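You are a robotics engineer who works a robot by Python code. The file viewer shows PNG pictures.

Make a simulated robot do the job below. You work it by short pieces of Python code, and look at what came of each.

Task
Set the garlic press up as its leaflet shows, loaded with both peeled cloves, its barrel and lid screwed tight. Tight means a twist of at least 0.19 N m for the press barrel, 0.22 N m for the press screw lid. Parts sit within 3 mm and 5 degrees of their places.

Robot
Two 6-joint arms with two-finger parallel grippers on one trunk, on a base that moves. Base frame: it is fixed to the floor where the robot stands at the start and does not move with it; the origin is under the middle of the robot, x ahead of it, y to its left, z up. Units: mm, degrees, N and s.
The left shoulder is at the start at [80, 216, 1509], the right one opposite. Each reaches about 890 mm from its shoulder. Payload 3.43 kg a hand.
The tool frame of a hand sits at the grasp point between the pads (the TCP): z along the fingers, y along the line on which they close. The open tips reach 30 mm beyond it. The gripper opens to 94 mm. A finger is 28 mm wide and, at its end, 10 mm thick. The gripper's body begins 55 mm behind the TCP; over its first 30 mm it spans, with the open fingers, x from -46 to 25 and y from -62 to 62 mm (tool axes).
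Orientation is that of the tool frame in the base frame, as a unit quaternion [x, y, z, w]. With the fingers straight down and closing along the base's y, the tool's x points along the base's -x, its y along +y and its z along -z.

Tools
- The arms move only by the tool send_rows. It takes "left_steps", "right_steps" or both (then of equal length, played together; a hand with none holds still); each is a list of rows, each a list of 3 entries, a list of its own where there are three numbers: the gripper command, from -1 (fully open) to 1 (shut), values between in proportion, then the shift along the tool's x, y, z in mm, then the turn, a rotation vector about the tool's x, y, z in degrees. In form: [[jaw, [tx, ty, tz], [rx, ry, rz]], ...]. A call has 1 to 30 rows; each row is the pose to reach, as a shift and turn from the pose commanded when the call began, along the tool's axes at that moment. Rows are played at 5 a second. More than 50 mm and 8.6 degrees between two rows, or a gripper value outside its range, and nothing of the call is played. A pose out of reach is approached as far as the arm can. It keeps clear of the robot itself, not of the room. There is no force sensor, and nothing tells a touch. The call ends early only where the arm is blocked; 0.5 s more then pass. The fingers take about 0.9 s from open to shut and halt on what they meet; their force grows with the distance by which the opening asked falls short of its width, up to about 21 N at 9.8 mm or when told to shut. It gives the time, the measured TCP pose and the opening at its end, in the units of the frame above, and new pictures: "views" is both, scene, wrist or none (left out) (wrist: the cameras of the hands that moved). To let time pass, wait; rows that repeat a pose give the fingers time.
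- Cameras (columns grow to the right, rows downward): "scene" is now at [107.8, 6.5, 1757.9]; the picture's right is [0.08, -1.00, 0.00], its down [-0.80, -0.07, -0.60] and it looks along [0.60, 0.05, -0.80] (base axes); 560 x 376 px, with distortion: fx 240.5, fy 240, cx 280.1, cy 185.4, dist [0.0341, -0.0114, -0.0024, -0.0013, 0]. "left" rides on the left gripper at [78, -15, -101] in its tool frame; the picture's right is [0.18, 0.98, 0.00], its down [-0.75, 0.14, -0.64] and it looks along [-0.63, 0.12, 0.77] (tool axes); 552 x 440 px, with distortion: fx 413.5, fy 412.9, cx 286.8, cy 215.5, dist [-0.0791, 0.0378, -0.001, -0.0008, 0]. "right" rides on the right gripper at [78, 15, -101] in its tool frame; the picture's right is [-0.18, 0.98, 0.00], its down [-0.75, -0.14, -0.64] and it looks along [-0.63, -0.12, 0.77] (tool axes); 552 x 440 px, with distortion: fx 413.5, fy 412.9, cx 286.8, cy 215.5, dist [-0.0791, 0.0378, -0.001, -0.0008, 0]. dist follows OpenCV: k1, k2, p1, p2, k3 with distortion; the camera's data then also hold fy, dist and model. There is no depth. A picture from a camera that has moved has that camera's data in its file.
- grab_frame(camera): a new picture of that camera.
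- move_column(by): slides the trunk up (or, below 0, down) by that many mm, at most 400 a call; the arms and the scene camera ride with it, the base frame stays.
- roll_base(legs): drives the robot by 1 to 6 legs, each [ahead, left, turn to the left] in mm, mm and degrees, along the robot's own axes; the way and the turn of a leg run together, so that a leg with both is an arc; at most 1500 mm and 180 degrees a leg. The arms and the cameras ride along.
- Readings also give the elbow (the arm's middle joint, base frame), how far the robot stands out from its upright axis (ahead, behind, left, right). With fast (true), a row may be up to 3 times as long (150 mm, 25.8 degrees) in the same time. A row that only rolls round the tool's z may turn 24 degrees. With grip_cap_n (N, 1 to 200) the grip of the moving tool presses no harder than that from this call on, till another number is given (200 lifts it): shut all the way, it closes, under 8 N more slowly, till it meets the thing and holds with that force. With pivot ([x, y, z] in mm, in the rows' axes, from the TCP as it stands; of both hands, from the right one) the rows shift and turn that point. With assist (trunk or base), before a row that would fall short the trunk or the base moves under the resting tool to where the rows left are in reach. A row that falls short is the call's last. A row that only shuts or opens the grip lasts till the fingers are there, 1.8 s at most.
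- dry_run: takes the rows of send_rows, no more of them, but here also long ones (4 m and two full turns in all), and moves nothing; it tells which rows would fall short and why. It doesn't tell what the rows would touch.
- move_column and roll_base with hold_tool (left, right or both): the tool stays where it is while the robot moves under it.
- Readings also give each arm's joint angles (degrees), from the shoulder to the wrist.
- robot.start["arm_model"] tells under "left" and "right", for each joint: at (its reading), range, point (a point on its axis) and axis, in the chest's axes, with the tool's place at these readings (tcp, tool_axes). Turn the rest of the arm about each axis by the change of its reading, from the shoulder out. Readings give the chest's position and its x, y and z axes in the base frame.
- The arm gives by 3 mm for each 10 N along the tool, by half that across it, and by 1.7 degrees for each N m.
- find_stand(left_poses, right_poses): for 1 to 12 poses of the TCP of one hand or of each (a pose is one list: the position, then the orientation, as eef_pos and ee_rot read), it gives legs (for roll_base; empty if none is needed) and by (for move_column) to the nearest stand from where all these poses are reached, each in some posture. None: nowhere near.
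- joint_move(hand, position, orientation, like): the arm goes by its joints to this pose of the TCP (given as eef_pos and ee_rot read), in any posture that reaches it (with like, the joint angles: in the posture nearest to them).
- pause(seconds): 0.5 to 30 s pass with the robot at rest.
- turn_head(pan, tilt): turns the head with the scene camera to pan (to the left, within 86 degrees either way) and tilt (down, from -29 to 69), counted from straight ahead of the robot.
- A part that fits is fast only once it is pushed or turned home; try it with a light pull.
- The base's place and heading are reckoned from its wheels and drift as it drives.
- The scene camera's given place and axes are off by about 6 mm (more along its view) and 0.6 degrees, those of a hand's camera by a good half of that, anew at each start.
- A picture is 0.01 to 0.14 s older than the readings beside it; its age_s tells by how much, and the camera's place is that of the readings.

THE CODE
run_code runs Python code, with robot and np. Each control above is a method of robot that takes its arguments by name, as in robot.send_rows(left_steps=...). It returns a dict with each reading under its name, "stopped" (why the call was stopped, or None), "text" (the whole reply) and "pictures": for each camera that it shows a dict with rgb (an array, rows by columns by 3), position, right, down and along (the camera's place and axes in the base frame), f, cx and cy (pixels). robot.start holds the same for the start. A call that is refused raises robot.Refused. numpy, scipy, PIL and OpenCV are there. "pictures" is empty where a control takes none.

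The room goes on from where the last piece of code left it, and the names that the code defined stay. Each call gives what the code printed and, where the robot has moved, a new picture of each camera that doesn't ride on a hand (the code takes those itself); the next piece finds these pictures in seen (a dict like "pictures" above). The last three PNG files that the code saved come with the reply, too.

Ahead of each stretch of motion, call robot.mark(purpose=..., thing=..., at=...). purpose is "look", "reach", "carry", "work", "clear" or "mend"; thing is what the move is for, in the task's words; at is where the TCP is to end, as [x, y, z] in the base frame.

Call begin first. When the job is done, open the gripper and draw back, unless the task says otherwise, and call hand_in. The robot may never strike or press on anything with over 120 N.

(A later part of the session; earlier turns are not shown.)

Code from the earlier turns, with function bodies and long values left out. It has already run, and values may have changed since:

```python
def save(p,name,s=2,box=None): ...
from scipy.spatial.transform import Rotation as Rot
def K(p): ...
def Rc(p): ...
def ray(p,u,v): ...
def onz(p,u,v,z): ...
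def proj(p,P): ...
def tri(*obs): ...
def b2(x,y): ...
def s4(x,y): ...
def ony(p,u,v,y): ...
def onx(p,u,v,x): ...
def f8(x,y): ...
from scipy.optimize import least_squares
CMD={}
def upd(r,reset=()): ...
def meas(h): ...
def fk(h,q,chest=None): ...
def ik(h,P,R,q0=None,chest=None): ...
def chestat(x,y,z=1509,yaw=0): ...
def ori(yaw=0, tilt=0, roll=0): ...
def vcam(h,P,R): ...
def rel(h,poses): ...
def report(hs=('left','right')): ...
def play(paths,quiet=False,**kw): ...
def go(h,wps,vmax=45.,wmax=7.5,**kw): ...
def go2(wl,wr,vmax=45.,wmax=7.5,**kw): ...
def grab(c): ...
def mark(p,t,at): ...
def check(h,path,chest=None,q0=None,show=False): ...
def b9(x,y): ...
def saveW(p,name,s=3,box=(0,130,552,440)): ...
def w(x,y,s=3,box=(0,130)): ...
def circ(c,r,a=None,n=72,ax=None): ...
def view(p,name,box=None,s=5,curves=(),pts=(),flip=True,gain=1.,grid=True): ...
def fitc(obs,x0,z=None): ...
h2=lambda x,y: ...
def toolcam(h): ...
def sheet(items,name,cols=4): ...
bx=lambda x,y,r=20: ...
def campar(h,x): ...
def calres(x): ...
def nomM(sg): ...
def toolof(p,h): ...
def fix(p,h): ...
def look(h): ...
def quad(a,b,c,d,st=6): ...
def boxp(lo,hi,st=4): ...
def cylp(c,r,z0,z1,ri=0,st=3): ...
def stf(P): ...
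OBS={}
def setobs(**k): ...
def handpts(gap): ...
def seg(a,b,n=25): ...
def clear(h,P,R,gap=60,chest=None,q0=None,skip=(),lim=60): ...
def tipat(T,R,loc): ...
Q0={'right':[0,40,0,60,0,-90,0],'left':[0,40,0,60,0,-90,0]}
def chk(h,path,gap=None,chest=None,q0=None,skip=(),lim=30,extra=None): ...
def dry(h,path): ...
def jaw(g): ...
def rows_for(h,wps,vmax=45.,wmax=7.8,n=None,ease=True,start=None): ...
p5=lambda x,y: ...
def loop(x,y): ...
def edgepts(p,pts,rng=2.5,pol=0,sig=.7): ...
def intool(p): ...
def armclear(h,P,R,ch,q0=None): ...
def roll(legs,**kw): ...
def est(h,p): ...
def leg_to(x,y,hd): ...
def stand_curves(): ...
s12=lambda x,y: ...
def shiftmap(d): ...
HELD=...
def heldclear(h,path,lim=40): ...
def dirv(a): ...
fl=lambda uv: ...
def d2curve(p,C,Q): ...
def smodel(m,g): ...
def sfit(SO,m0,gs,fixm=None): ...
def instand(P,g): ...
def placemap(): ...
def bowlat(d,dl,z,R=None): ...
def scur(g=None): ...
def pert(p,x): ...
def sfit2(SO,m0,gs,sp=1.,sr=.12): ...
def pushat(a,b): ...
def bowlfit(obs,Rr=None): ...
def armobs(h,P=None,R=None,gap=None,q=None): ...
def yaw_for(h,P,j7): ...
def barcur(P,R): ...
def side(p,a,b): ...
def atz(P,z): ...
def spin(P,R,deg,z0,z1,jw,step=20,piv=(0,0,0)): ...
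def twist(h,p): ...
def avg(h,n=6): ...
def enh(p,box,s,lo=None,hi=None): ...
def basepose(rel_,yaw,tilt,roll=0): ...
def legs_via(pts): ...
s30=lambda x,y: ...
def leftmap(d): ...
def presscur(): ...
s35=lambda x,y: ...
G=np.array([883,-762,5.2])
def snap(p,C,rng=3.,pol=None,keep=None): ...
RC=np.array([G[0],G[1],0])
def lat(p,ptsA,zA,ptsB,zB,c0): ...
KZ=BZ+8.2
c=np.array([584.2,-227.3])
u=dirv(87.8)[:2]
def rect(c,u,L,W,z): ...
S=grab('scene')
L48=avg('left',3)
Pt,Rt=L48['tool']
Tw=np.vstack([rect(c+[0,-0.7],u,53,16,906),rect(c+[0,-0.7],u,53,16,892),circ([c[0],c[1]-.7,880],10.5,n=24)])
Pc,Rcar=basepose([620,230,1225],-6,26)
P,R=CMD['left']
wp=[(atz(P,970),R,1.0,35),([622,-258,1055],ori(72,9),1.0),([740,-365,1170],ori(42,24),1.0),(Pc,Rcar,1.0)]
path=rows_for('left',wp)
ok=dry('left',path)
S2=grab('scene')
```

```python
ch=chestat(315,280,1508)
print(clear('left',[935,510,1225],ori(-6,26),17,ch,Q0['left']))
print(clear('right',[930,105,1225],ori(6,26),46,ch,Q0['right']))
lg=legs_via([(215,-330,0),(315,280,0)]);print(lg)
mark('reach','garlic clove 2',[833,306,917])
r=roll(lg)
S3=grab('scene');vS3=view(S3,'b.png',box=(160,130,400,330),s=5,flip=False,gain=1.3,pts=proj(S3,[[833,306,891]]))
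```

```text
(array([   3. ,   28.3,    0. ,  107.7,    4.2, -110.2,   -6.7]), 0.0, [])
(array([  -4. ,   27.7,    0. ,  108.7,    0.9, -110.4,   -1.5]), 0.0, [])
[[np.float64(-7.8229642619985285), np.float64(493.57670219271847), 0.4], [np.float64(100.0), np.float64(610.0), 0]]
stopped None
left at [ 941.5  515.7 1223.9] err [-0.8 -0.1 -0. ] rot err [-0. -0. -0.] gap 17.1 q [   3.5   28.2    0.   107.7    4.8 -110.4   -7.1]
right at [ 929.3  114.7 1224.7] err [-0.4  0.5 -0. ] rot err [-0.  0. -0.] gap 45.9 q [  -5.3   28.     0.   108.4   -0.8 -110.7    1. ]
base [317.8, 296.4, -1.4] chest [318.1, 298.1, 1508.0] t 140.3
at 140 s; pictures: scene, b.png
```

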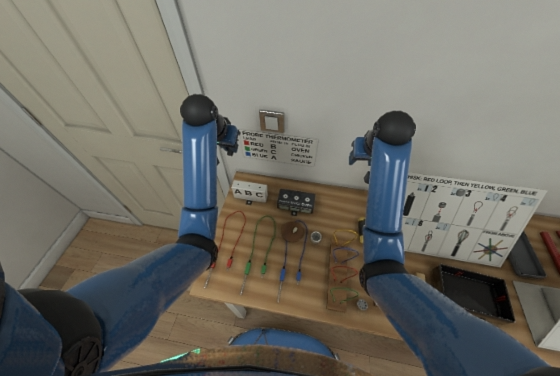

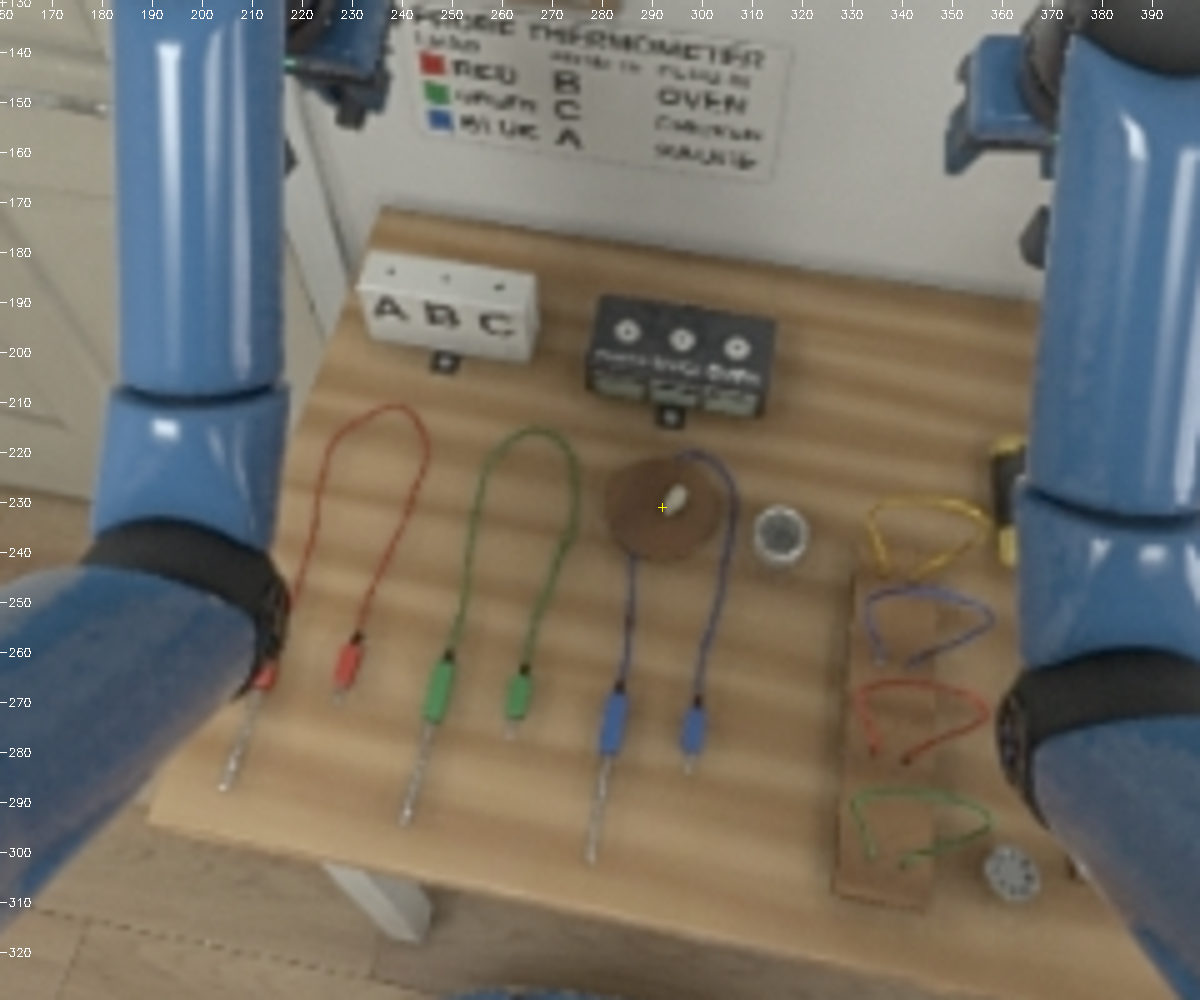

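```python
C2=onz(S3,*vS3(676,499),891);print(C2, onz(S3,*vS3(668,513),891),onz(S3,*vS3(684,486),891))
cup=onz(S3,*vS3(781,535),905);print('cup',cup)
leftmap([8+cup[0]-813,-17+cup[1]-223,5])
P,R=CMD['right']
A=np.array([C2[0],C2[1],975.])
wp=[([885,215,1150],ori(-8,18),jaw(38)),([A[0]+4,A[1]-8,1040],ori(-18,4),jaw(31)),(A,ori(-20,0),jaw(29),35)]
path=rows_for('right',wp)
setobs(larm=armobs('left'))
chk('right',path,lim=50);ok=dry('right',path)
```

```text
[841.3 295.7 891. ] [828.7 301.  891. ] [853.2 290.3 891. ]
cup [814.  214.6 905. ]
right 9 rows; ik 0 qmin [ -27.2   22.     0.    71.3   -8.  -110.8    4.8] qmax [ -8.2  26.8   0.  108.2   0.  -94.8  45.6] []
every row is in reach
at 140 s; pictures: scene
```

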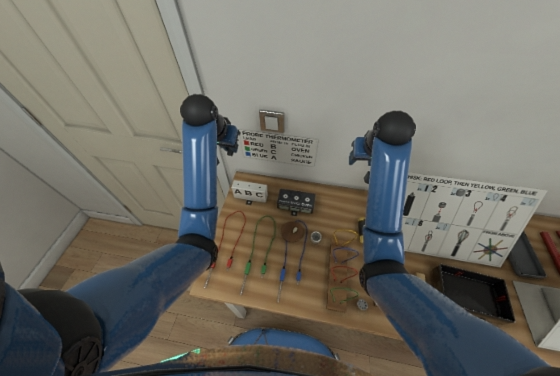

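```python
A=np.array([C2[0]-2,C2[1]-4,962.])
wp=[([885,212,1150],ori(-8,18),jaw(38)),([A[0]+4,A[1]-8,1035],ori(-19,4),jaw(31)),(A,ori(-22,0),jaw(29),35)]
path=rows_for('right',wp)
mark('reach','garlic clove 2',atz(A,917))
r=play({'right':path})
R50=avg('right',3)
v50=view(R50,'a.png',box=(160,200,420,440),s=5,gain=1.3,pts=proj(R50,[C2,atz(A,891)]))
print(R50['tool'][0])
```

```text
right at [838.6 293.6 961.7] err [-0.7  1.9 -0.3] rot err [ 0.1 -0.  -0.1] gap 29.0 q [-27.   23.1   0.   69.4   0.1 -92.4  47.8]
base [317.8, 296.3, -1.4] chest [318.3, 297.0, 1508.3] t 143.8
[839.  292.6 959.6]
at 144 s; pictures: scene, a.png
```

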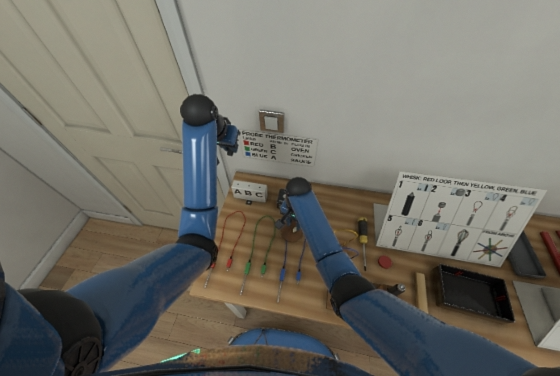

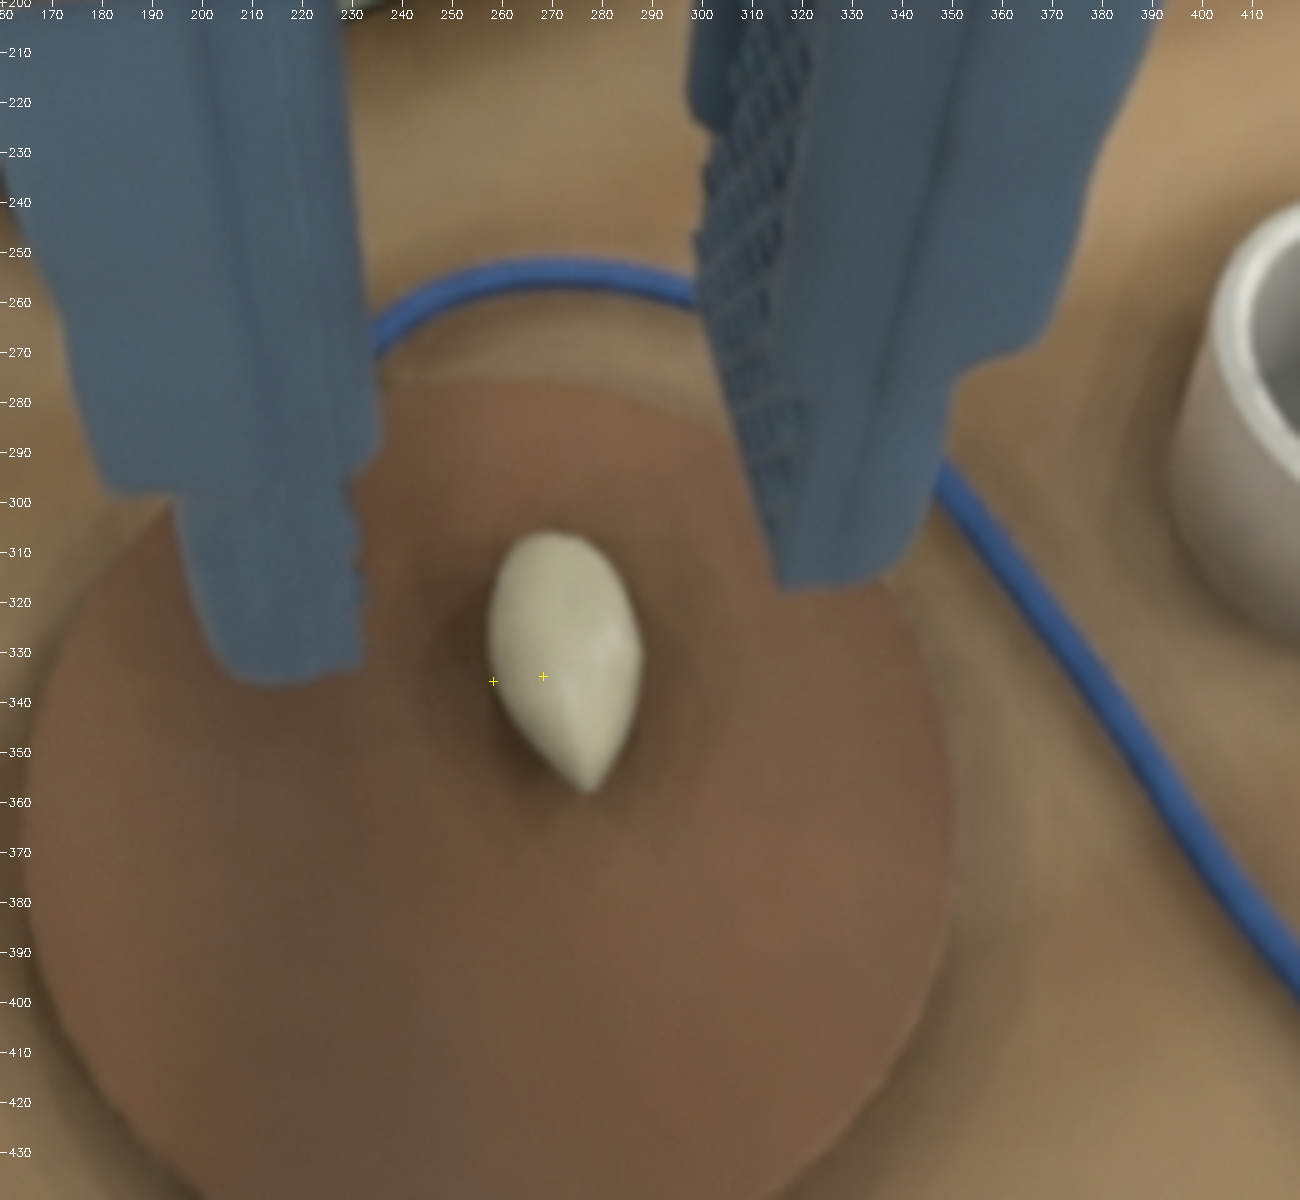

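```python
for z in (889,891,893):
    a,b,l,rr=[onz(R50,*v50(*q),z) for q in[(555,532),(588,795),(488,640),(643,650)]]
    print(z,a,b,l,rr,'mid',(a+b)/2,(l+rr)/2,'len',np.linalg.norm(a-b),'w',np.linalg.norm(l-rr),'yaw',np.degrees(np.arctan2(*(a-b)[1::-1])))
print(tri((R50,*v50(566,655)),(S3,*vS3(676,499))))
```

```text
889 [851.7 282.2 889. ] [828.6 294.  889. ] [845.8 293.5 889. ] [837.2 282.1 889. ] mid [840.2 288.1 889. ] [841.5 287.8 889. ] len 26.014644877211705 w 14.244756201960241 yaw -26.94651894343189
891 [850.9 282.8 891. ] [827.9 294.5 891. ] [844.9 294.  891. ] [836.5 282.7 891. ] mid [839.4 288.7 891. ] [840.7 288.4 891. ] len 25.71934862293963 w 14.083061772944959 yaw -26.946518943431993
893 [850.  283.4 893. ] [827.3 295.  893. ] [844.1 294.5 893. ] [835.8 283.3 893. ] mid [838.6 289.2 893. ] [840.  288.9 893. ] len 25.424052368667528 w 13.921367343929495 yaw -26.94651894343199
(array([829.8, 295.9, 916. ]), [0.5, 0.5])
at 144 s; pictures: none, as the robot has not moved
```

```python
Pg=np.array([840.6,287.4,918.]);Rg=ori(-27,0)
r=go('right',[(Pg,Rg,jaw(29),22)])
R51=avg('right',3)
v51=view(R51,'a.png',box=(160,160,420,400),s=4,gain=1.3,pts=proj(R51,[[840.3,288.6,891],R51['tool'][0]+R51['tool'][1].apply([0,0,26])]))
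print(R51['tool'][0],tri((R50,*v50(588,795)),(R51,*v51(0,0))) if 0 else '')
```

```text
right at [838.8 289.5 918.3] err [-1.8  2.1  0.3] rot err [-0.1  0.2  0.2] gap 29.0 q [-26.5  24.1   0.   60.1   0.1 -84.4  52. ]
base [317.8, 296.3, -1.4] chest [318.3, 296.9, 1508.3] t 145.0
[838.4 289.1 917.7]
at 145 s; pictures: scene, a.png
```

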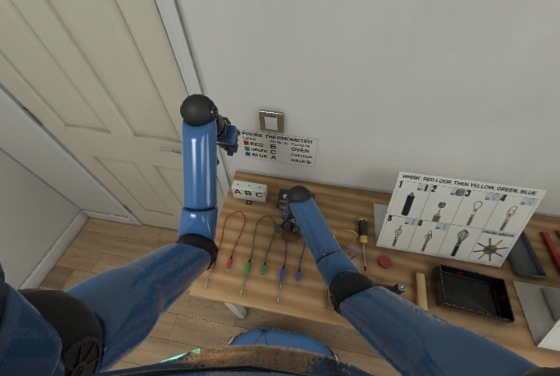

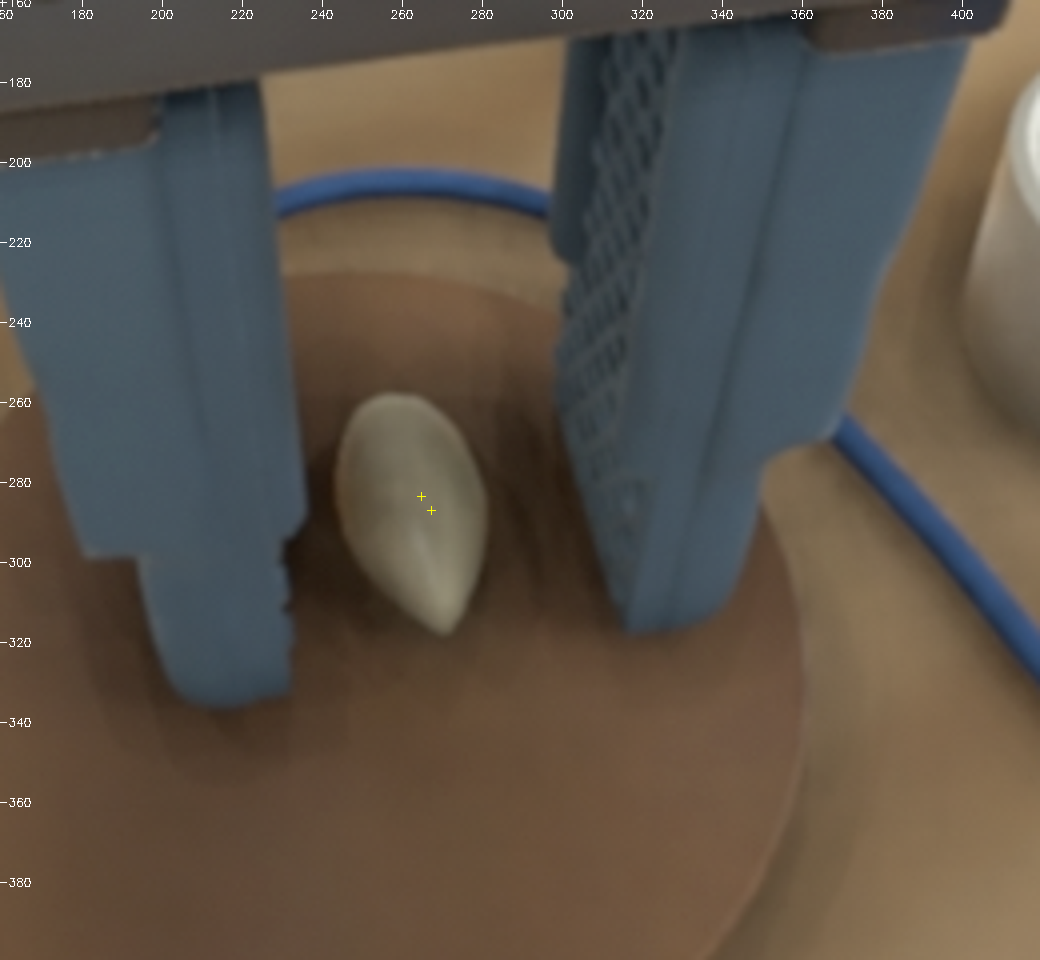

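```python
print(tri((R50,*v50(588,795)),(R51,*v51(444,634))), tri((R50,*v50(566,650)),(R51,*v51(412,505))),tri((R50,*v50(555,532)),(R51,*v51(395,393))))
Pt,Rt=R51['tool']
for z in(889,891,893):
    X=onz(R51,*v51(412,505),z);print(X,Rt.inv().apply(X-Pt))
```

```text
(array([830.5, 293. , 883.7]), [0.4, 0.4]) (array([843.7, 286.6, 882.8]), [0.4, 0.4]) (array([852. , 282.4, 888.9]), [0.3, 0.3])
[841.  289.1 889. ] [-2.4  1.3 28.7]
[840.1 289.8 891. ] [-1.3  1.5 26.7]
[839.1 290.6 893. ] [-0.1  1.7 24.7]
at 145 s; pictures: none, as the robot has not moved
```

```python
Pg2=Pg+np.array([1.6,0.6,-1.2])
r=play({'right':[(Pg2,Rg,jaw(22)),(Pg2,Rg,1.0)]},grip_cap_n=8)
R52=avg('right',3)
v52=view(R52,'a.png',box=(160,160,420,400),s=4,gain=1.5)
print(R52['tool'][0])
```

```text
right at [839.8 287.9 917.9] err [-2.4 -0.1  1.1] rot err [0.  0.  0.1] gap 12.6 q [-26.5  24.3   0.   59.6   0.  -83.9  52. ]
base [317.8, 296.3, -1.4] chest [318.2, 296.9, 1508.3] t 146.8
[840.5 288.8 916.9]
at 147 s; pictures: scene, a.png
```

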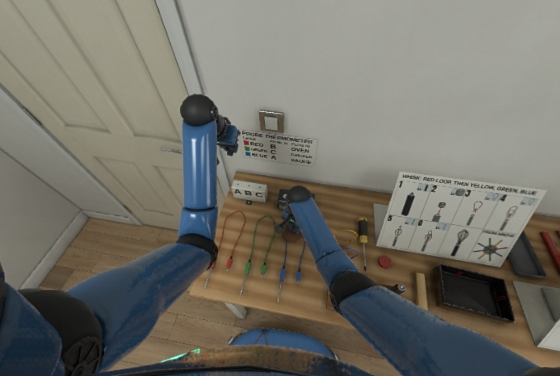

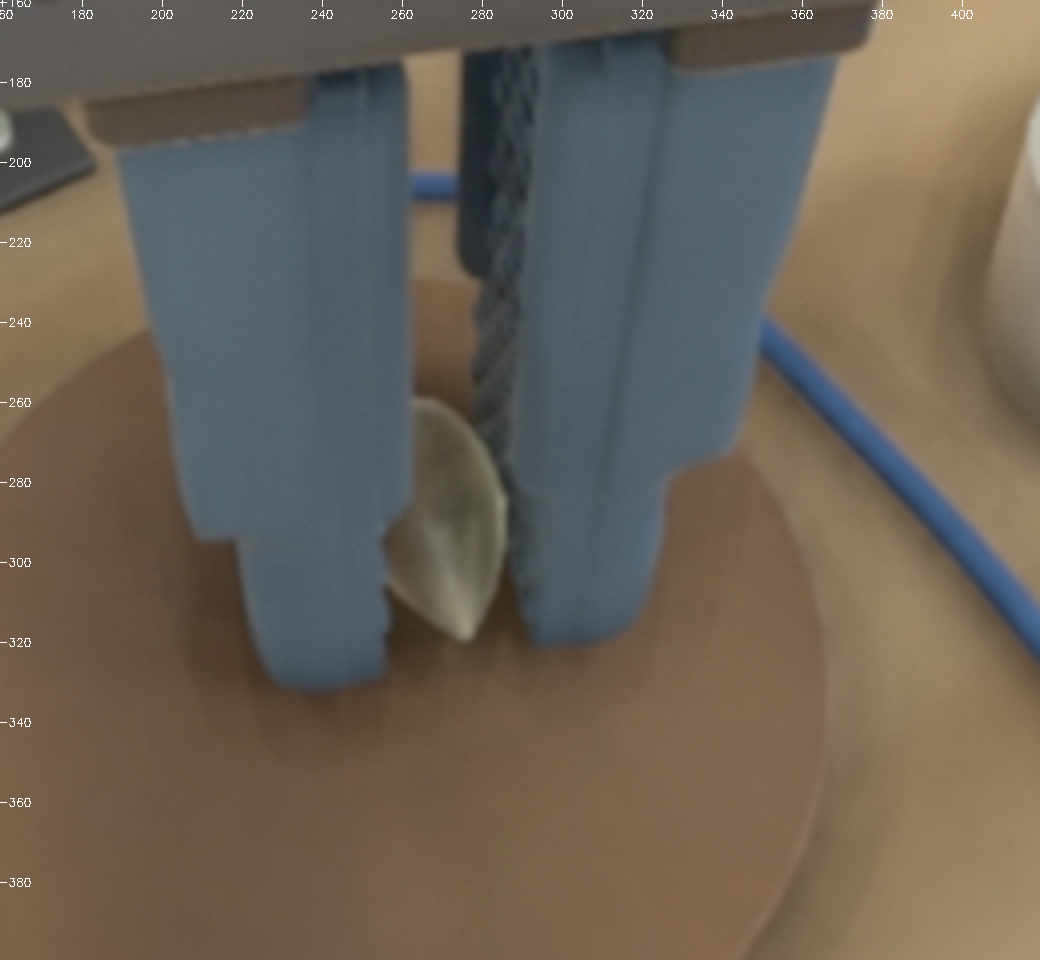

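```python
P,R=CMD['right']
Pc,Rcar=basepose([615,-170,1225],6,26)
wp=[(atz(P,965),R,1.0,30),([850,272,1050],ori(-19,7),1.0),([888,205,1155],ori(-7,19),1.0),(Pc,Rcar,1.0)]
path=rows_for('right',wp)
chk('right',path,gap=13,lim=40);ok=dry('right',path)
if ok:
    mark('carry','garlic clove 2',Pc)
    r=play({'right':path})
    R53=avg('right',3)
    v53=view(R53,'a.png',box=(160,160,420,400),s=3,gain=1.5)
```

```text
right 11 rows; ik 0 qmin [ -26.7   21.1    0.    62.3   -8.2 -110.6   -1.1] qmax [ -4.5  27.7   0.  108.7   0.7 -86.2  51.9] [(20, 'fing-table')]
every row is in reach
right at [ 927.7  112.6 1224.4] err [-0.8  1.3 -0.6] rot err [-0.1  0.1  0.1] gap 12.6 q [  -4.7   27.7    0.   108.6    0.5 -110.4   -1.2]
base [317.8, 296.2, -1.4] chest [318.4, 296.5, 1508.3] t 149.5
at 149 s; pictures: scene, a.png
```

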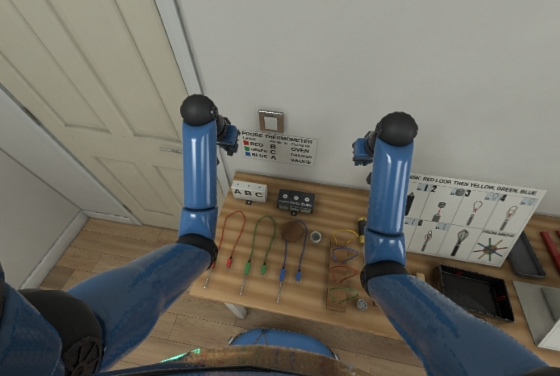

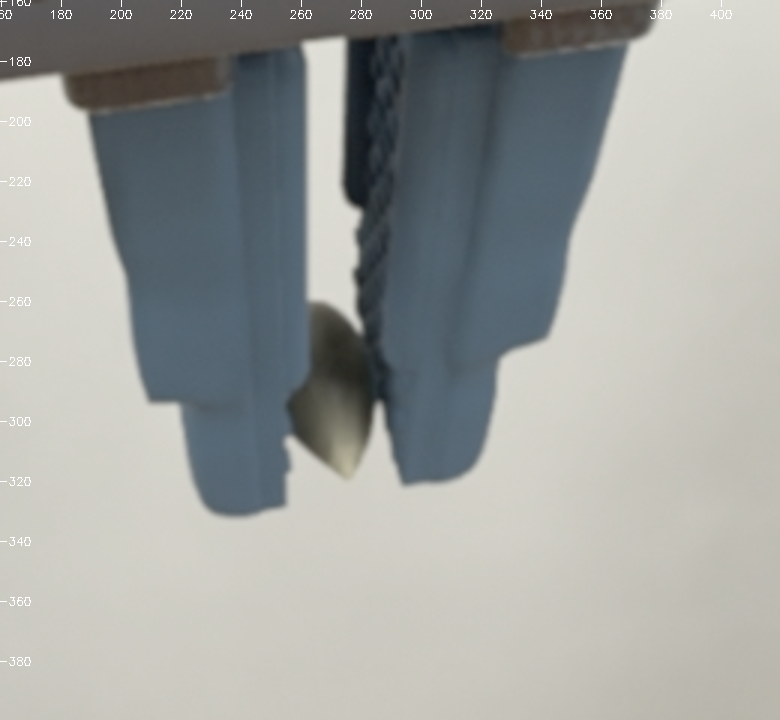

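```python
placemap()
ring=RC[:2].copy()
def ev(bx,by,hd,verbose=False):
    ch=chestat(bx,by,1508,hd);out=[]
    tests=[('right','clove',[ring[0],ring[1]-8,1038],ori(hd+5,0),26,('basket','barrel')),
           ('right','lidpick',[960,-900,919],ori(hd+30,0),75,('lid',)),
           ('right','lidhi',[ring[0],ring[1],1075],ori(hd+30,0),60,('basket','barrel')),
           ('right','lidset',[ring[0],ring[1],1022],ori(hd+30,0),60,('basket','barrel')),
           ('right','pis',[838,-858,928],ori(60,0),30,('piston',)),
           ('right','pis20',[834,-868,926],ori(65,20),30,('piston',)),
           ('left','Thi',[ring[0],ring[1],1135],ori(hd+0,0),17,()),
           ('left','Tlo',[ring[0],ring[1],1100],ori(hd+0,0),17,())]
    for h,n,P,R,g,sk in tests:
        q,e,o=clear(h,P,R,g,ch,Q0[h],sk,lim=40);o=[x for x in o if 'table' not in x[1]]
        out.append((n,e,int(q[3]),int(q[5]),o[:2]))
    return out
for st in [(290,-1080,18.6),(330,-1050,0),(300,-1040,10),(280,-1020,10),(260,-980,5),(240,-940,0),(280,-1040,20),(280,-1040,30)]:
    print(st,'leg',round(np.hypot(st[0]-555,st[1]+686)))
    for x in ev(*st): print('   ',x)
```

```text
(290, -1080, 18.6) leg 475
    ('clove', 26.1, 12, -71, [])
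    ('lidpick', 51.8, 12, -60, [(1, 'body-wall'), (22, 'fing-wall')])
    ('lidhi', 19.8, 12, -75, [])
    ('lidset', 36.0, 12, -69, [(40, 'fing-ring')])
    ('pis', 0.0, 22, -68, [(17, 'fing-plate'), (32, 'body-basket')])
    ('pis20', 0.0, 58, -64, [(22, 'fing-plate'), (26, 'fing-block')])
    ('Thi', 0.0, 63, -108, [])
    ('Tlo', 0.0, 59, -102, [])
(330, -1050, 0) leg 428
    ('clove', 43.2, 12, -70, [])
    ('lidpick', 69.9, 12, -59, [(2, 'body-wall'), (28, 'neck-wall')])
    ('lidhi', 37.0, 12, -74, [])
    ('lidset', 53.0, 12, -68, [(40, 'fing-ring')])
    ('pis', 14.2, 12, -62, [(17, 'fing-plate'), (32, 'body-basket')])
    ('pis20', 0.0, 50, -61, [(22, 'fing-plate'), (26, 'fing-block')])
    ('Thi', 35.3, 94, -114, [(10, 'elb-leaf'), (23, 'fore-leaf')])
    ('Tlo', 10.8, 92, -114, [(2, 'elb-leaf'), (15, 'fore-leaf')])
(300, -1040, 10) leg 436
    ('clove', 24.5, 12, -72, [])
    ('lidpick', 55.0, 12, -59, [(2, 'body-wall'), (25, 'fing-wall')])
    ('lidhi', 17.9, 12, -75, [])
    ('lidset', 34.2, 12, -69, [(40, 'fing-ring')])
    ('pis', 0.0, 23, -68, [(17, 'fing-plate'), (32, 'body-basket')])
    ('pis20', 0.0, 58, -65, [(22, 'fing-plate'), (26, 'fing-block')])
    ('Thi', 2.7, 79, -114, [])
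    ('Tlo', 0.0, 76, -110, [(32, 'elb-leaf')])
(280, -1020, 10) leg 433
    ('clove', 24.9, 12, -72, [])
    ('lidpick', 60.2, 12, -59, [(2, 'body-wall'), (25, 'fing-wall')])
    ('lidhi', 18.2, 12, -75, [])
    ('lidset', 34.4, 12, -69, [(40, 'fing-ring')])
    ('pis', 0.0, 19, -66, [(17, 'fing-plate'), (31, 'fore-leaf')])
    ('pis20', 0.0, 56, -65, [(22, 'fing-plate'), (26, 'fing-block')])
    ('Thi', 0.0, 74, -113, [])
    ('Tlo', 0.0, 70, -107, [])
(260, -980, 5) leg 416
    ('clove', 31.8, 12, -71, [])
    ('lidpick', 74.7, 12, -58, [(3, 'body-wall'), (28, 'fing-wall')])
    ('lidhi', 24.8, 12, -75, [])
    ('lidset', 41.0, 12, -69, [(40, 'fing-ring')])
    ('pis', 7.6, 12, -63, [(17, 'fing-plate'), (27, 'fore-leaf')])
    ('pis20', 0.0, 51, -64, [(22, 'fing-plate'), (26, 'fing-block')])
    ('Thi', 0.0, 74, -113, [])
    ('Tlo', 0.0, 70, -107, [])
(240, -940, 0) leg 405
    ('clove', 41.1, 12, -70, [])
    ('lidpick', 91.7, 12, -58, [(2, 'body-wall'), (28, 'neck-wall')])
    ('lidhi', 33.9, 12, -74, [])
    ('lidset', 49.9, 12, -68, [(40, 'fing-ring')])
    ('pis', 18.9, 12, -62, [(17, 'fing-plate'), (19, 'fore-leaf')])
    ('pis20', 0.0, 42, -61, [(22, 'fing-plate'), (26, 'fing-block')])
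    ('Thi', 0.0, 73, -112, [])
    ('Tlo', 0.0, 69, -107, [])
(280, -1040, 20) leg 448
    ('clove', 4.6, 12, -73, [])
    ('lidpick', 38.0, 12, -60, [(2, 'body-wall'), (21, 'fing-wall')])
    ('lidhi', 0.0, 22, -82, [])
    ('lidset', 14.3, 12, -71, [(40, 'fing-ring')])
    ('pis', 0.0, 42, -78, [(17, 'fing-plate'), (25, 'fore-leaf')])
    ('pis20', 0.0, 65, -68, [(22, 'fing-plate'), (26, 'fing-block')])
    ('Thi', 0.0, 59, -106, [])
    ('Tlo', 0.0, 55, -100, [])
(280, -1040, 30) leg 448
    ('clove', 0.0, 47, -91, [])
    ('lidpick', 9.7, 12, -62, [(3, 'body-wall'), (19, 'fing-wall')])
    ('lidhi', 0.0, 52, -97, [])
    ('lidset', 0.0, 40, -86, [(40, 'fing-ring')])
    ('pis', 0.0, 59, -84, [(17, 'fing-plate'), (23, 'fore-leaf')])
    ('pis20', 0.0, 76, -71, [(22, 'fing-plate'), (26, 'fing-block')])
    ('Thi', 0.0, 39, -96, [])
    ('Tlo', 0.0, 30, -88, [])
at 149 s; pictures: none, as the robot has not moved
```

```python
W=OBS['wall'].data;print('wall x at y=-900:',W[np.abs(W[:,1]+900)<10][:,0].min(),' at y=-760:',W[np.abs(W[:,1]+760)<10][:,0].min())
Lf=OBS['leaf'].data;top=Lf[Lf[:,2]>Lf[:,2].max()-6];print('leaf top ends',top[top[:,1].argmin()],top[top[:,1].argmax()])
def ev(bx,by,hd,z=1508):
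    ch=chestat(bx,by,z,hd);out=[]
    tests=[('right','clove',[ring[0],ring[1]-8,1038],ori(10,0),26,('basket','barrel')),
           ('right','lidpick',[960,-900,919],ori(3,0),75,('lid',)),
           ('right','lidset',[ring[0],ring[1],1015],ori(30,0),60,('basket','barrel','ring')),
           ('right','pis',[838,-858,928],ori(30,0),30,('piston','plate')),
           ('left','Thi',[ring[0],ring[1],1135],ori(hd+0,0),17,()),
           ('left','Tlo',[ring[0],ring[1],1095],ori(hd+0,0),17,())]
    for h,n,P,R,g,sk in tests:
        q,e,o=clear(h,P,R,g,ch,Q0[h],sk,lim=40);o=[x for x in o if 'table' not in x[1]]
        out.append(f"{n} e{e:.0f} el{q[3]:.0f} w{q[5]:.0f} {o[:1] if o else ''}")
    return ' | '.join(out)
for hd in (25,30,35):
  for bx in (305,325):
    for by in (-1090,-1060,-1030):
        print((bx,by,hd),'leg',round(np.hypot(bx-555,by+686)),ev(bx,by,hd))
```

```text
wall x at y=-900: 1029.533845753742  at y=-760: 1034.3928379097683
leaf top ends [ 700.5 -890.4 1146. ] [ 711.4 -458.5 1140.9]
(305, -1090, 25) leg 475 clove e4 el12 w-74  | lidpick e28 el12 w-61 [(16, 'body-wall')] | lidset e17 el12 w-71 [(36, 'fing-col')] | pis e0 el44 w-79 [(17, 'body-barrel')] | Thi e0 el59 w-106  | Tlo e0 el54 w-100 
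(305, -1060, 25) leg 450 clove e0 el37 w-86  | lidpick e16 el12 w-62 [(16, 'body-wall')] | lidset e0 el19 w-75 [(36, 'fing-col')] | pis e0 el54 w-83 [(17, 'body-barrel')] | Thi e0 el61 w-107  | Tlo e0 el56 w-101 
(305, -1030, 25) leg 425 clove e0 el50 w-92  | lidpick e4 el12 w-62 [(16, 'body-wall')] | lidset e0 el41 w-86 [(36, 'fing-col')] | pis e0 el61 w-86 [(17, 'body-barrel')] | Thi e0 el62 w-107  | Tlo e0 el57 w-101 
(325, -1090, 25) leg 465 clove e0 el29 w-82  | lidpick e16 el12 w-62 [(16, 'body-wall')] | lidset e7 el12 w-71 [(36, 'fing-col')] | pis e0 el51 w-82 [(17, 'body-barrel')] | Thi e0 el67 w-110  | Tlo e0 el62 w-104 
(325, -1060, 25) leg 439 clove e0 el45 w-90  | lidpick e4 el12 w-62 [(16, 'body-wall')] | lidset e0 el35 w-83 [(36, 'fing-col')] | pis e0 el59 w-85 [(17, 'body-barrel')] | Thi e0 el68 w-110  | Tlo e0 el64 w-104 
(325, -1030, 25) leg 414 clove e0 el56 w-95 [(38, 'elb-leaf')] | lidpick e0 el31 w-72 [(16, 'body-wall')] | lidset e0 el48 w-90 [(35, 'elb-leaf')] | pis e0 el66 w-87 [(17, 'body-barrel')] | Thi e0 el69 w-111  | Tlo e0 el65 w-105 
(305, -1090, 30) leg 475 clove e0 el35 w-86  | lidpick e14 el12 w-62 [(16, 'body-wall')] | lidset e1 el12 w-72 [(36, 'fing-col')] | pis e0 el53 w-83 [(17, 'body-barrel')] | Thi e0 el50 w-102  | Tlo e0 el44 w-95 
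(305, -1060, 30) leg 450 clove e0 el49 w-92  | lidpick e2 el12 w-62 [(16, 'body-wall')] | lidset e0 el40 w-85 [(36, 'fing-col')] | pis e0 el61 w-86 [(17, 'body-barrel')] | Thi e0 el52 w-103  | Tlo e0 el46 w-96 
(305, -1030, 30) leg 425 clove e0 el58 w-96 [(31, 'elb-leaf')] | lidpick e0 el33 w-73 [(16, 'body-wall')] | lidset e0 el51 w-91 [(27, 'elb-leaf')] | pis e0 el67 w-88 [(17, 'body-barrel')] | Thi e0 el53 w-103  | Tlo e0 el47 w-97 
(325, -1090, 30) leg 465 clove e0 el44 w-90  | lidpick e2 el12 w-62 [(16, 'body-wall')] | lidset e0 el32 w-82 [(36, 'fing-col')] | pis e0 el58 w-85 [(17, 'body-barrel')] | Thi e0 el59 w-106  | Tlo e0 el54 w-100 
(325, -1060, 30) leg 439 clove e0 el55 w-95  | lidpick e0 el34 w-73 [(16, 'body-wall')] | lidset e0 el47 w-89 [(36, 'fing-col')] | pis e0 el65 w-87 [(17, 'body-barrel')] | Thi e0 el61 w-107  | Tlo e0 el56 w-101 
(325, -1030, 30) leg 414 clove e0 el64 w-99 [(28, 'elb-leaf')] | lidpick e0 el44 w-78 [(16, 'body-wall')] | lidset e0 el57 w-93 [(23, 'elb-leaf')] | pis e0 el71 w-89 [(17, 'body-barrel')] | Thi e0 el62 w-107  | Tlo e0 el57 w-101 
(305, -1090, 35) leg 475 clove e0 el48 w-91  | lidpick e0 el13 w-63 [(16, 'body-wall')] | lidset e0 el38 w-85 [(36, 'fing-col')] | pis e0 el60 w-85 [(17, 'body-barrel')] | Thi e0 el38 w-96  | Tlo e0 el28 w-87 
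(305, -1060, 35) leg 450 clove e0 el58 w-96 [(36, 'elb-leaf')] | lidpick e0 el35 w-74 [(16, 'body-wall')] | lidset e0 el50 w-90 [(32, 'elb-leaf')] | pis e0 el67 w-88 [(17, 'body-barrel')] | Thi e0 el41 w-97  | Tlo e0 el32 w-89 
(305, -1030, 35) leg 425 clove e0 el66 w-99 [(21, 'elb-leaf')] | lidpick e0 el44 w-78 [(16, 'body-wall')] | lidset e0 el60 w-94 [(16, 'elb-leaf')] | pis e0 el73 w-90 [(17, 'body-barrel')] | Thi e0 el43 w-98  | Tlo e0 el35 w-90 
(325, -1090, 35) leg 465 clove e0 el54 w-94  | lidpick e0 el35 w-74 [(16, 'body-wall')] | lidset e0 el46 w-88 [(36, 'fing-col')] | pis e0 el65 w-87 [(17, 'body-barrel')] | Thi e0 el50 w-102  | Tlo e0 el43 w-95 
(325, -1060, 35) leg 439 clove e0 el63 w-98 [(33, 'elb-leaf')] | lidpick e0 el45 w-78 [(16, 'body-wall')] | lidset e0 el56 w-93 [(28, 'elb-leaf')] | pis e0 el71 w-89 [(17, 'body-barrel')] | Thi e0 el52 w-103  | Tlo e0 el46 w-96 
(325, -1030, 35) leg 414 clove e0 el70 w-101 [(19, 'elb-leaf')] | lidpick e0 el52 w-81 [(16, 'body-wall')] | lidset e0 el64 w-97 [(13, 'elb-leaf')] | pis e0 el76 w-91 [(17, 'body-barrel')] | Thi e0 el54 w-103  | Tlo e0 el48 w-97
at 149 s; pictures: none, as the robot has not moved
```

```python
way=[(200,-400,0),(200,-860,4),(328,-1058,31)]
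pts=[(200,-860,4)]+[tuple(np.array(way[1])+(np.array(way[2])-np.array(way[1]))*t) for t in(.25,.5,.75,1.)]+[(348,-1058,33)]
for x,y,hd in pts:
    ch=chestat(x,y,1508,hd);Rz=Rot.from_euler('z',hd,degrees=True)
    print(round(x),round(y),round(hd),clear('left',np.array([x,y,0])+Rz.apply([620,230,1225]),ori(hd-6,26),17,ch,Q0['left'],lim=70)[1:],clear('right',np.array([x,y,0])+Rz.apply([615,-170,1225]),ori(hd+6,26),13,ch,Q0['right'],lim=70)[1:])
print(legs_via(way))
```

```text
200 -860 4 (0.0, []) (0.0, [])
232 -910 11 (0.0, []) (0.0, [])
264 -959 18 (0.0, []) (0.0, [])
296 -1008 24 (0.0, [(67, 'fing-leaf')]) (0.0, [(61, 'body-wall')])
328 -1058 31 (0.0, [(51, 'fing-leaf')]) (0.0, [(42, 'body-wall'), (57, 'fing-wall')])
348 -1058 33 (0.0, [(51, 'fing-leaf')]) (0.0, [(28, 'body-wall'), (44, 'fing-wall')])
[[np.float64(-109.28845132277277), np.float64(-697.604559297387), 1.4], [np.float64(-16.05702911834783), np.float64(-459.81315280415964), 4], [np.float64(63.11842163542454), np.float64(-229.4433966706213), 27]]
at 149 s; pictures: none, as the robot has not moved
```

```python
mark('carry','garlic clove 2',[883,-770,1038])
r=roll(legs_via(way[:2]))
S4=grab('scene')
vS4=view(S4,'b.png',box=(200,130,400,330),s=6,flip=False,gain=1.3,curves=[circ(RC+[0,0,KZ],24.4,n=24)])
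vS2=view(S,'c.png',box=(200,130,400,330),s=6,flip=False,gain=1.3,curves=[circ(RC+[0,0,KZ],24.4,n=24)])
```

```text
stopped None
left at [ 803.6 -601.7 1223.2] err [-0.4  0.  -0.2] rot err [0.  0.1 0. ] gap 17.1 q [   3.6   28.2    0.   107.7    4.8 -110.3   -7.1]
right at [  823.  -1004.2  1224.4] err [-0.3  0.2  0.8] rot err [0.  0.1 0. ] gap 12.6 q [  -4.6   27.7    0.   108.7    0.8 -110.5   -0.9]
base [197.9, -870.1, 3.3] chest [198.8, -870.1, 1508.6] t 156.8
at 157 s; pictures: scene, b.png, c.png
```

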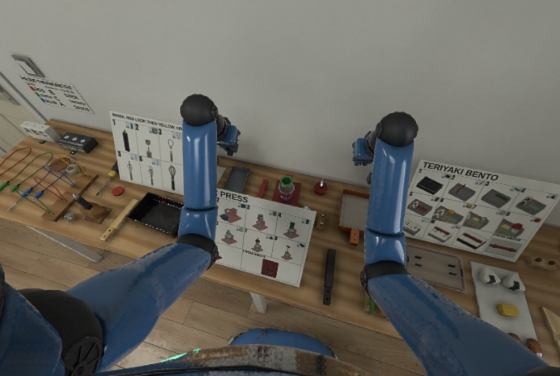

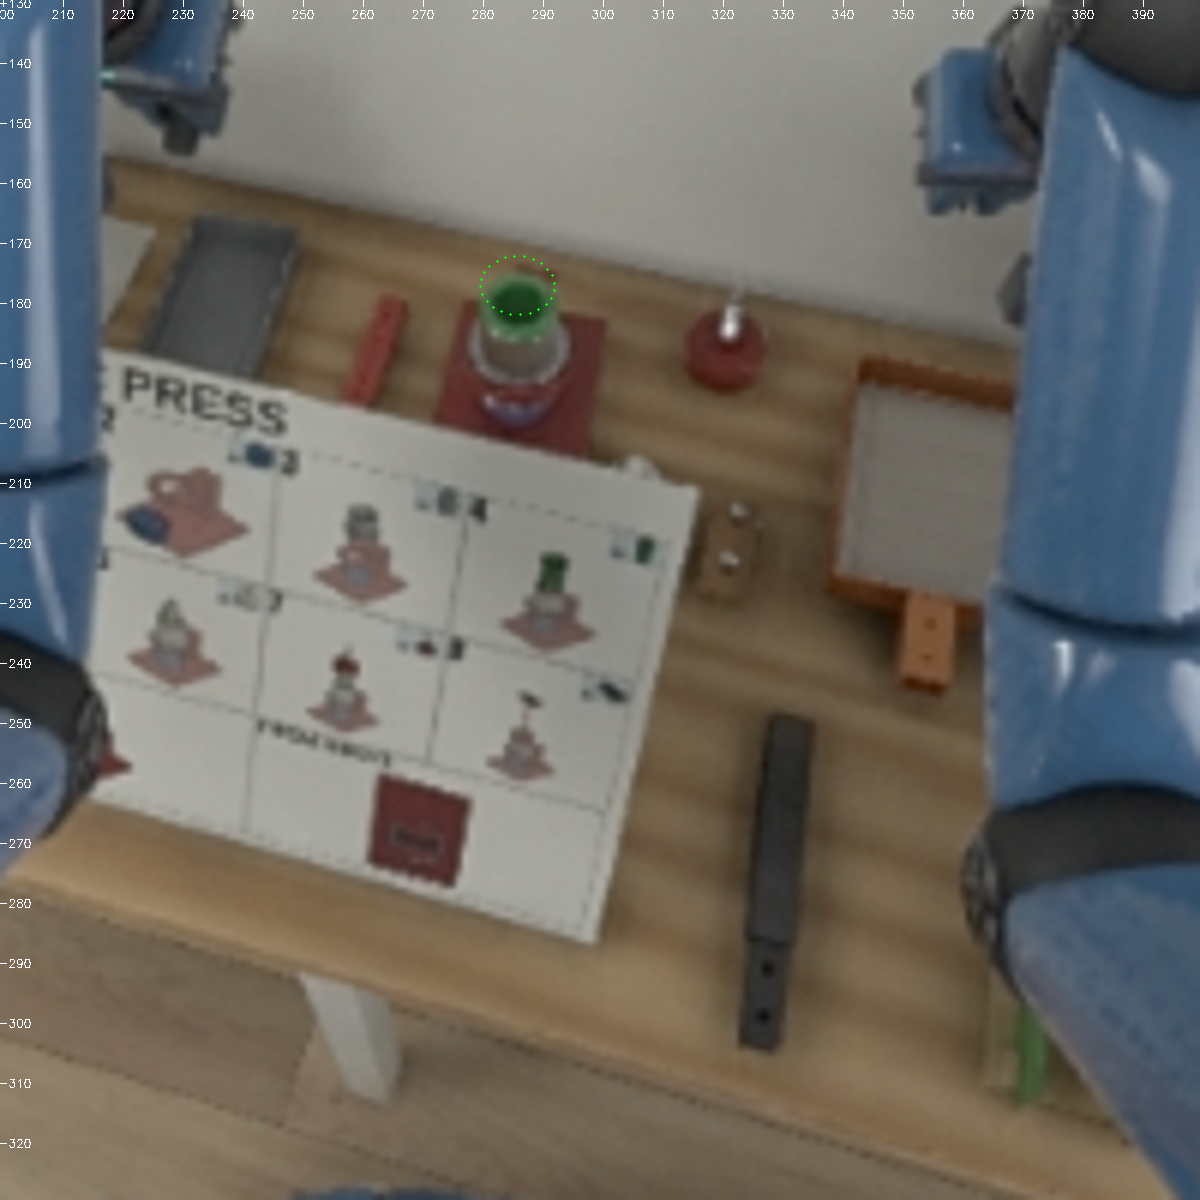

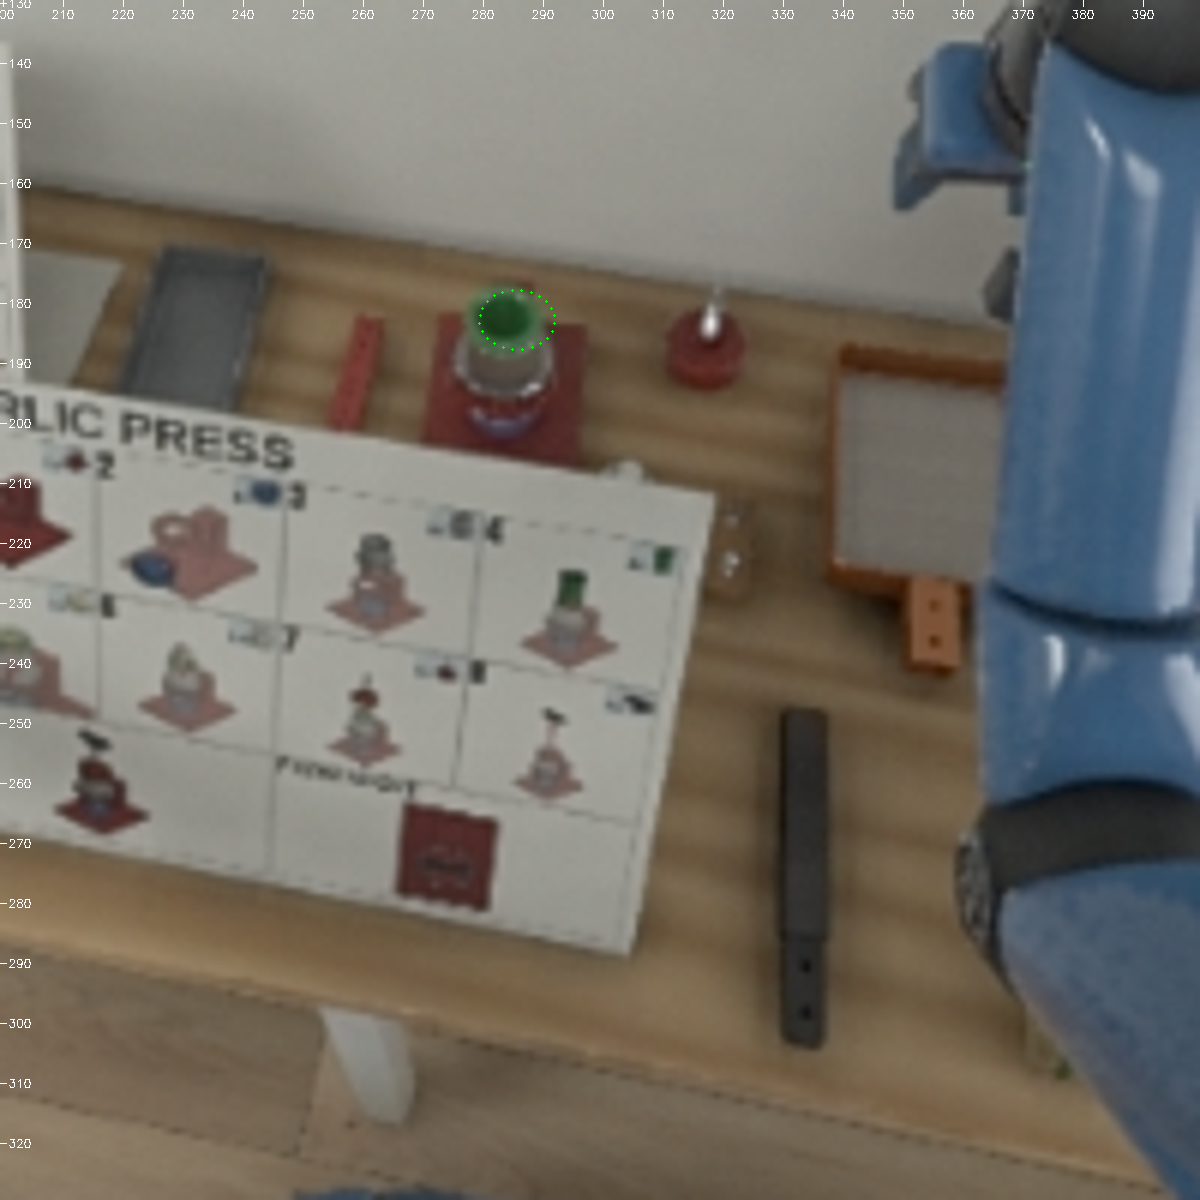

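```python
prs=[((507,320),(519,307),KZ),((710,322),(730,321),915),((806,965),(767,969),895),((806,1012),(762,1016),895),((165,248),(195,218),895),((267,255),(298,230),895),((714,492),(699,486),1143),((934,605),(929,623),905)]
A_=np.array([onz(S,*vS2(*a),z)[:2] for a,b,z in prs]);B_=np.array([onz(S4,*vS4(*b),z)[:2] for a,b,z in prs])
print(B_-A_)
def rig(x,X,c=RC[:2].copy()): return (Rot.from_euler('z',x[2],degrees=True).as_matrix()[:2,:2]@(X-c).T).T+c+x[:2]
s=least_squares(lambda x:(rig(x,A_)-B_).ravel(),[0,0,0]);print(s.x,np.std(s.fun))
dr=s.x
tgt=rig(dr,np.array([[328.,-1058.]]))[0];print(tgt, rig(dr,np.array([[555.,-686.]])))
print(onz(S,*vS2(507,320),KZ))
```

```text
[[-16.5 -10.7]
 [-16.  -13.6]
 [-20.4  -5.1]
 [-20.7  -4.4]
 [-13.  -12.1]
 [-12.7 -14.9]
 [-18.   -9. ]
 [-22.7  -8.9]]
[-16.5 -11.4  -1. ] 1.0994904015584217
[  306.4 -1059.7] [[ 539.9 -691.7]]
[ 881.6 -755.9 1004.5]
at 157 s; pictures: none, as the robot has not moved
```

```python
G=np.array([G[0]+dr[0],G[1]+dr[1],G[2]+dr[2]]);RC=np.array([G[0],G[1],0.]);SY=G[2];placemap()
r=roll(legs_via([(306.4,-1059.7,30)]))
S5=grab('scene')
print(proj(S5,RC+[0,0,KZ]))
vS5=view(S5,'b.png',box=(200,130,400,330),s=6,flip=False,gain=1.3,curves=[circ(RC+[0,0,KZ],24.4,n=24)])
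R54=avg('right',3);L54=avg('left',3)
pk=sheet([(L54,(0,0,552,440),1.7,[circ(RC+[0,0,KZ],24.4,n=24)]),(R54,(0,0,552,440),1.7,[circ(RC+[0,0,KZ],24.4,n=24)])],'a.png',cols=2)
```

```text
stopped None
left at [ 727.8 -556.1 1224.2] err [-0.5 -0.5 -0. ] rot err [-0.1  0.  -0. ] gap 17.1 q [   3.5   28.2    0.   107.7    4.8 -110.4   -7.1]
right at [ 927.3 -905.3 1224.1] err [-0.3  0.5  0.6] rot err [0.  0.1 0. ] gap 12.6 q [  -4.6   27.7    0.   108.7    0.8 -110.5   -0.9]
base [309.8, -1067.7, 30.5] chest [311.6, -1069.3, 1508.3] t 159.2
[[308.6 192.3]]
at 159 s; pictures: scene, b.png, a.png
```

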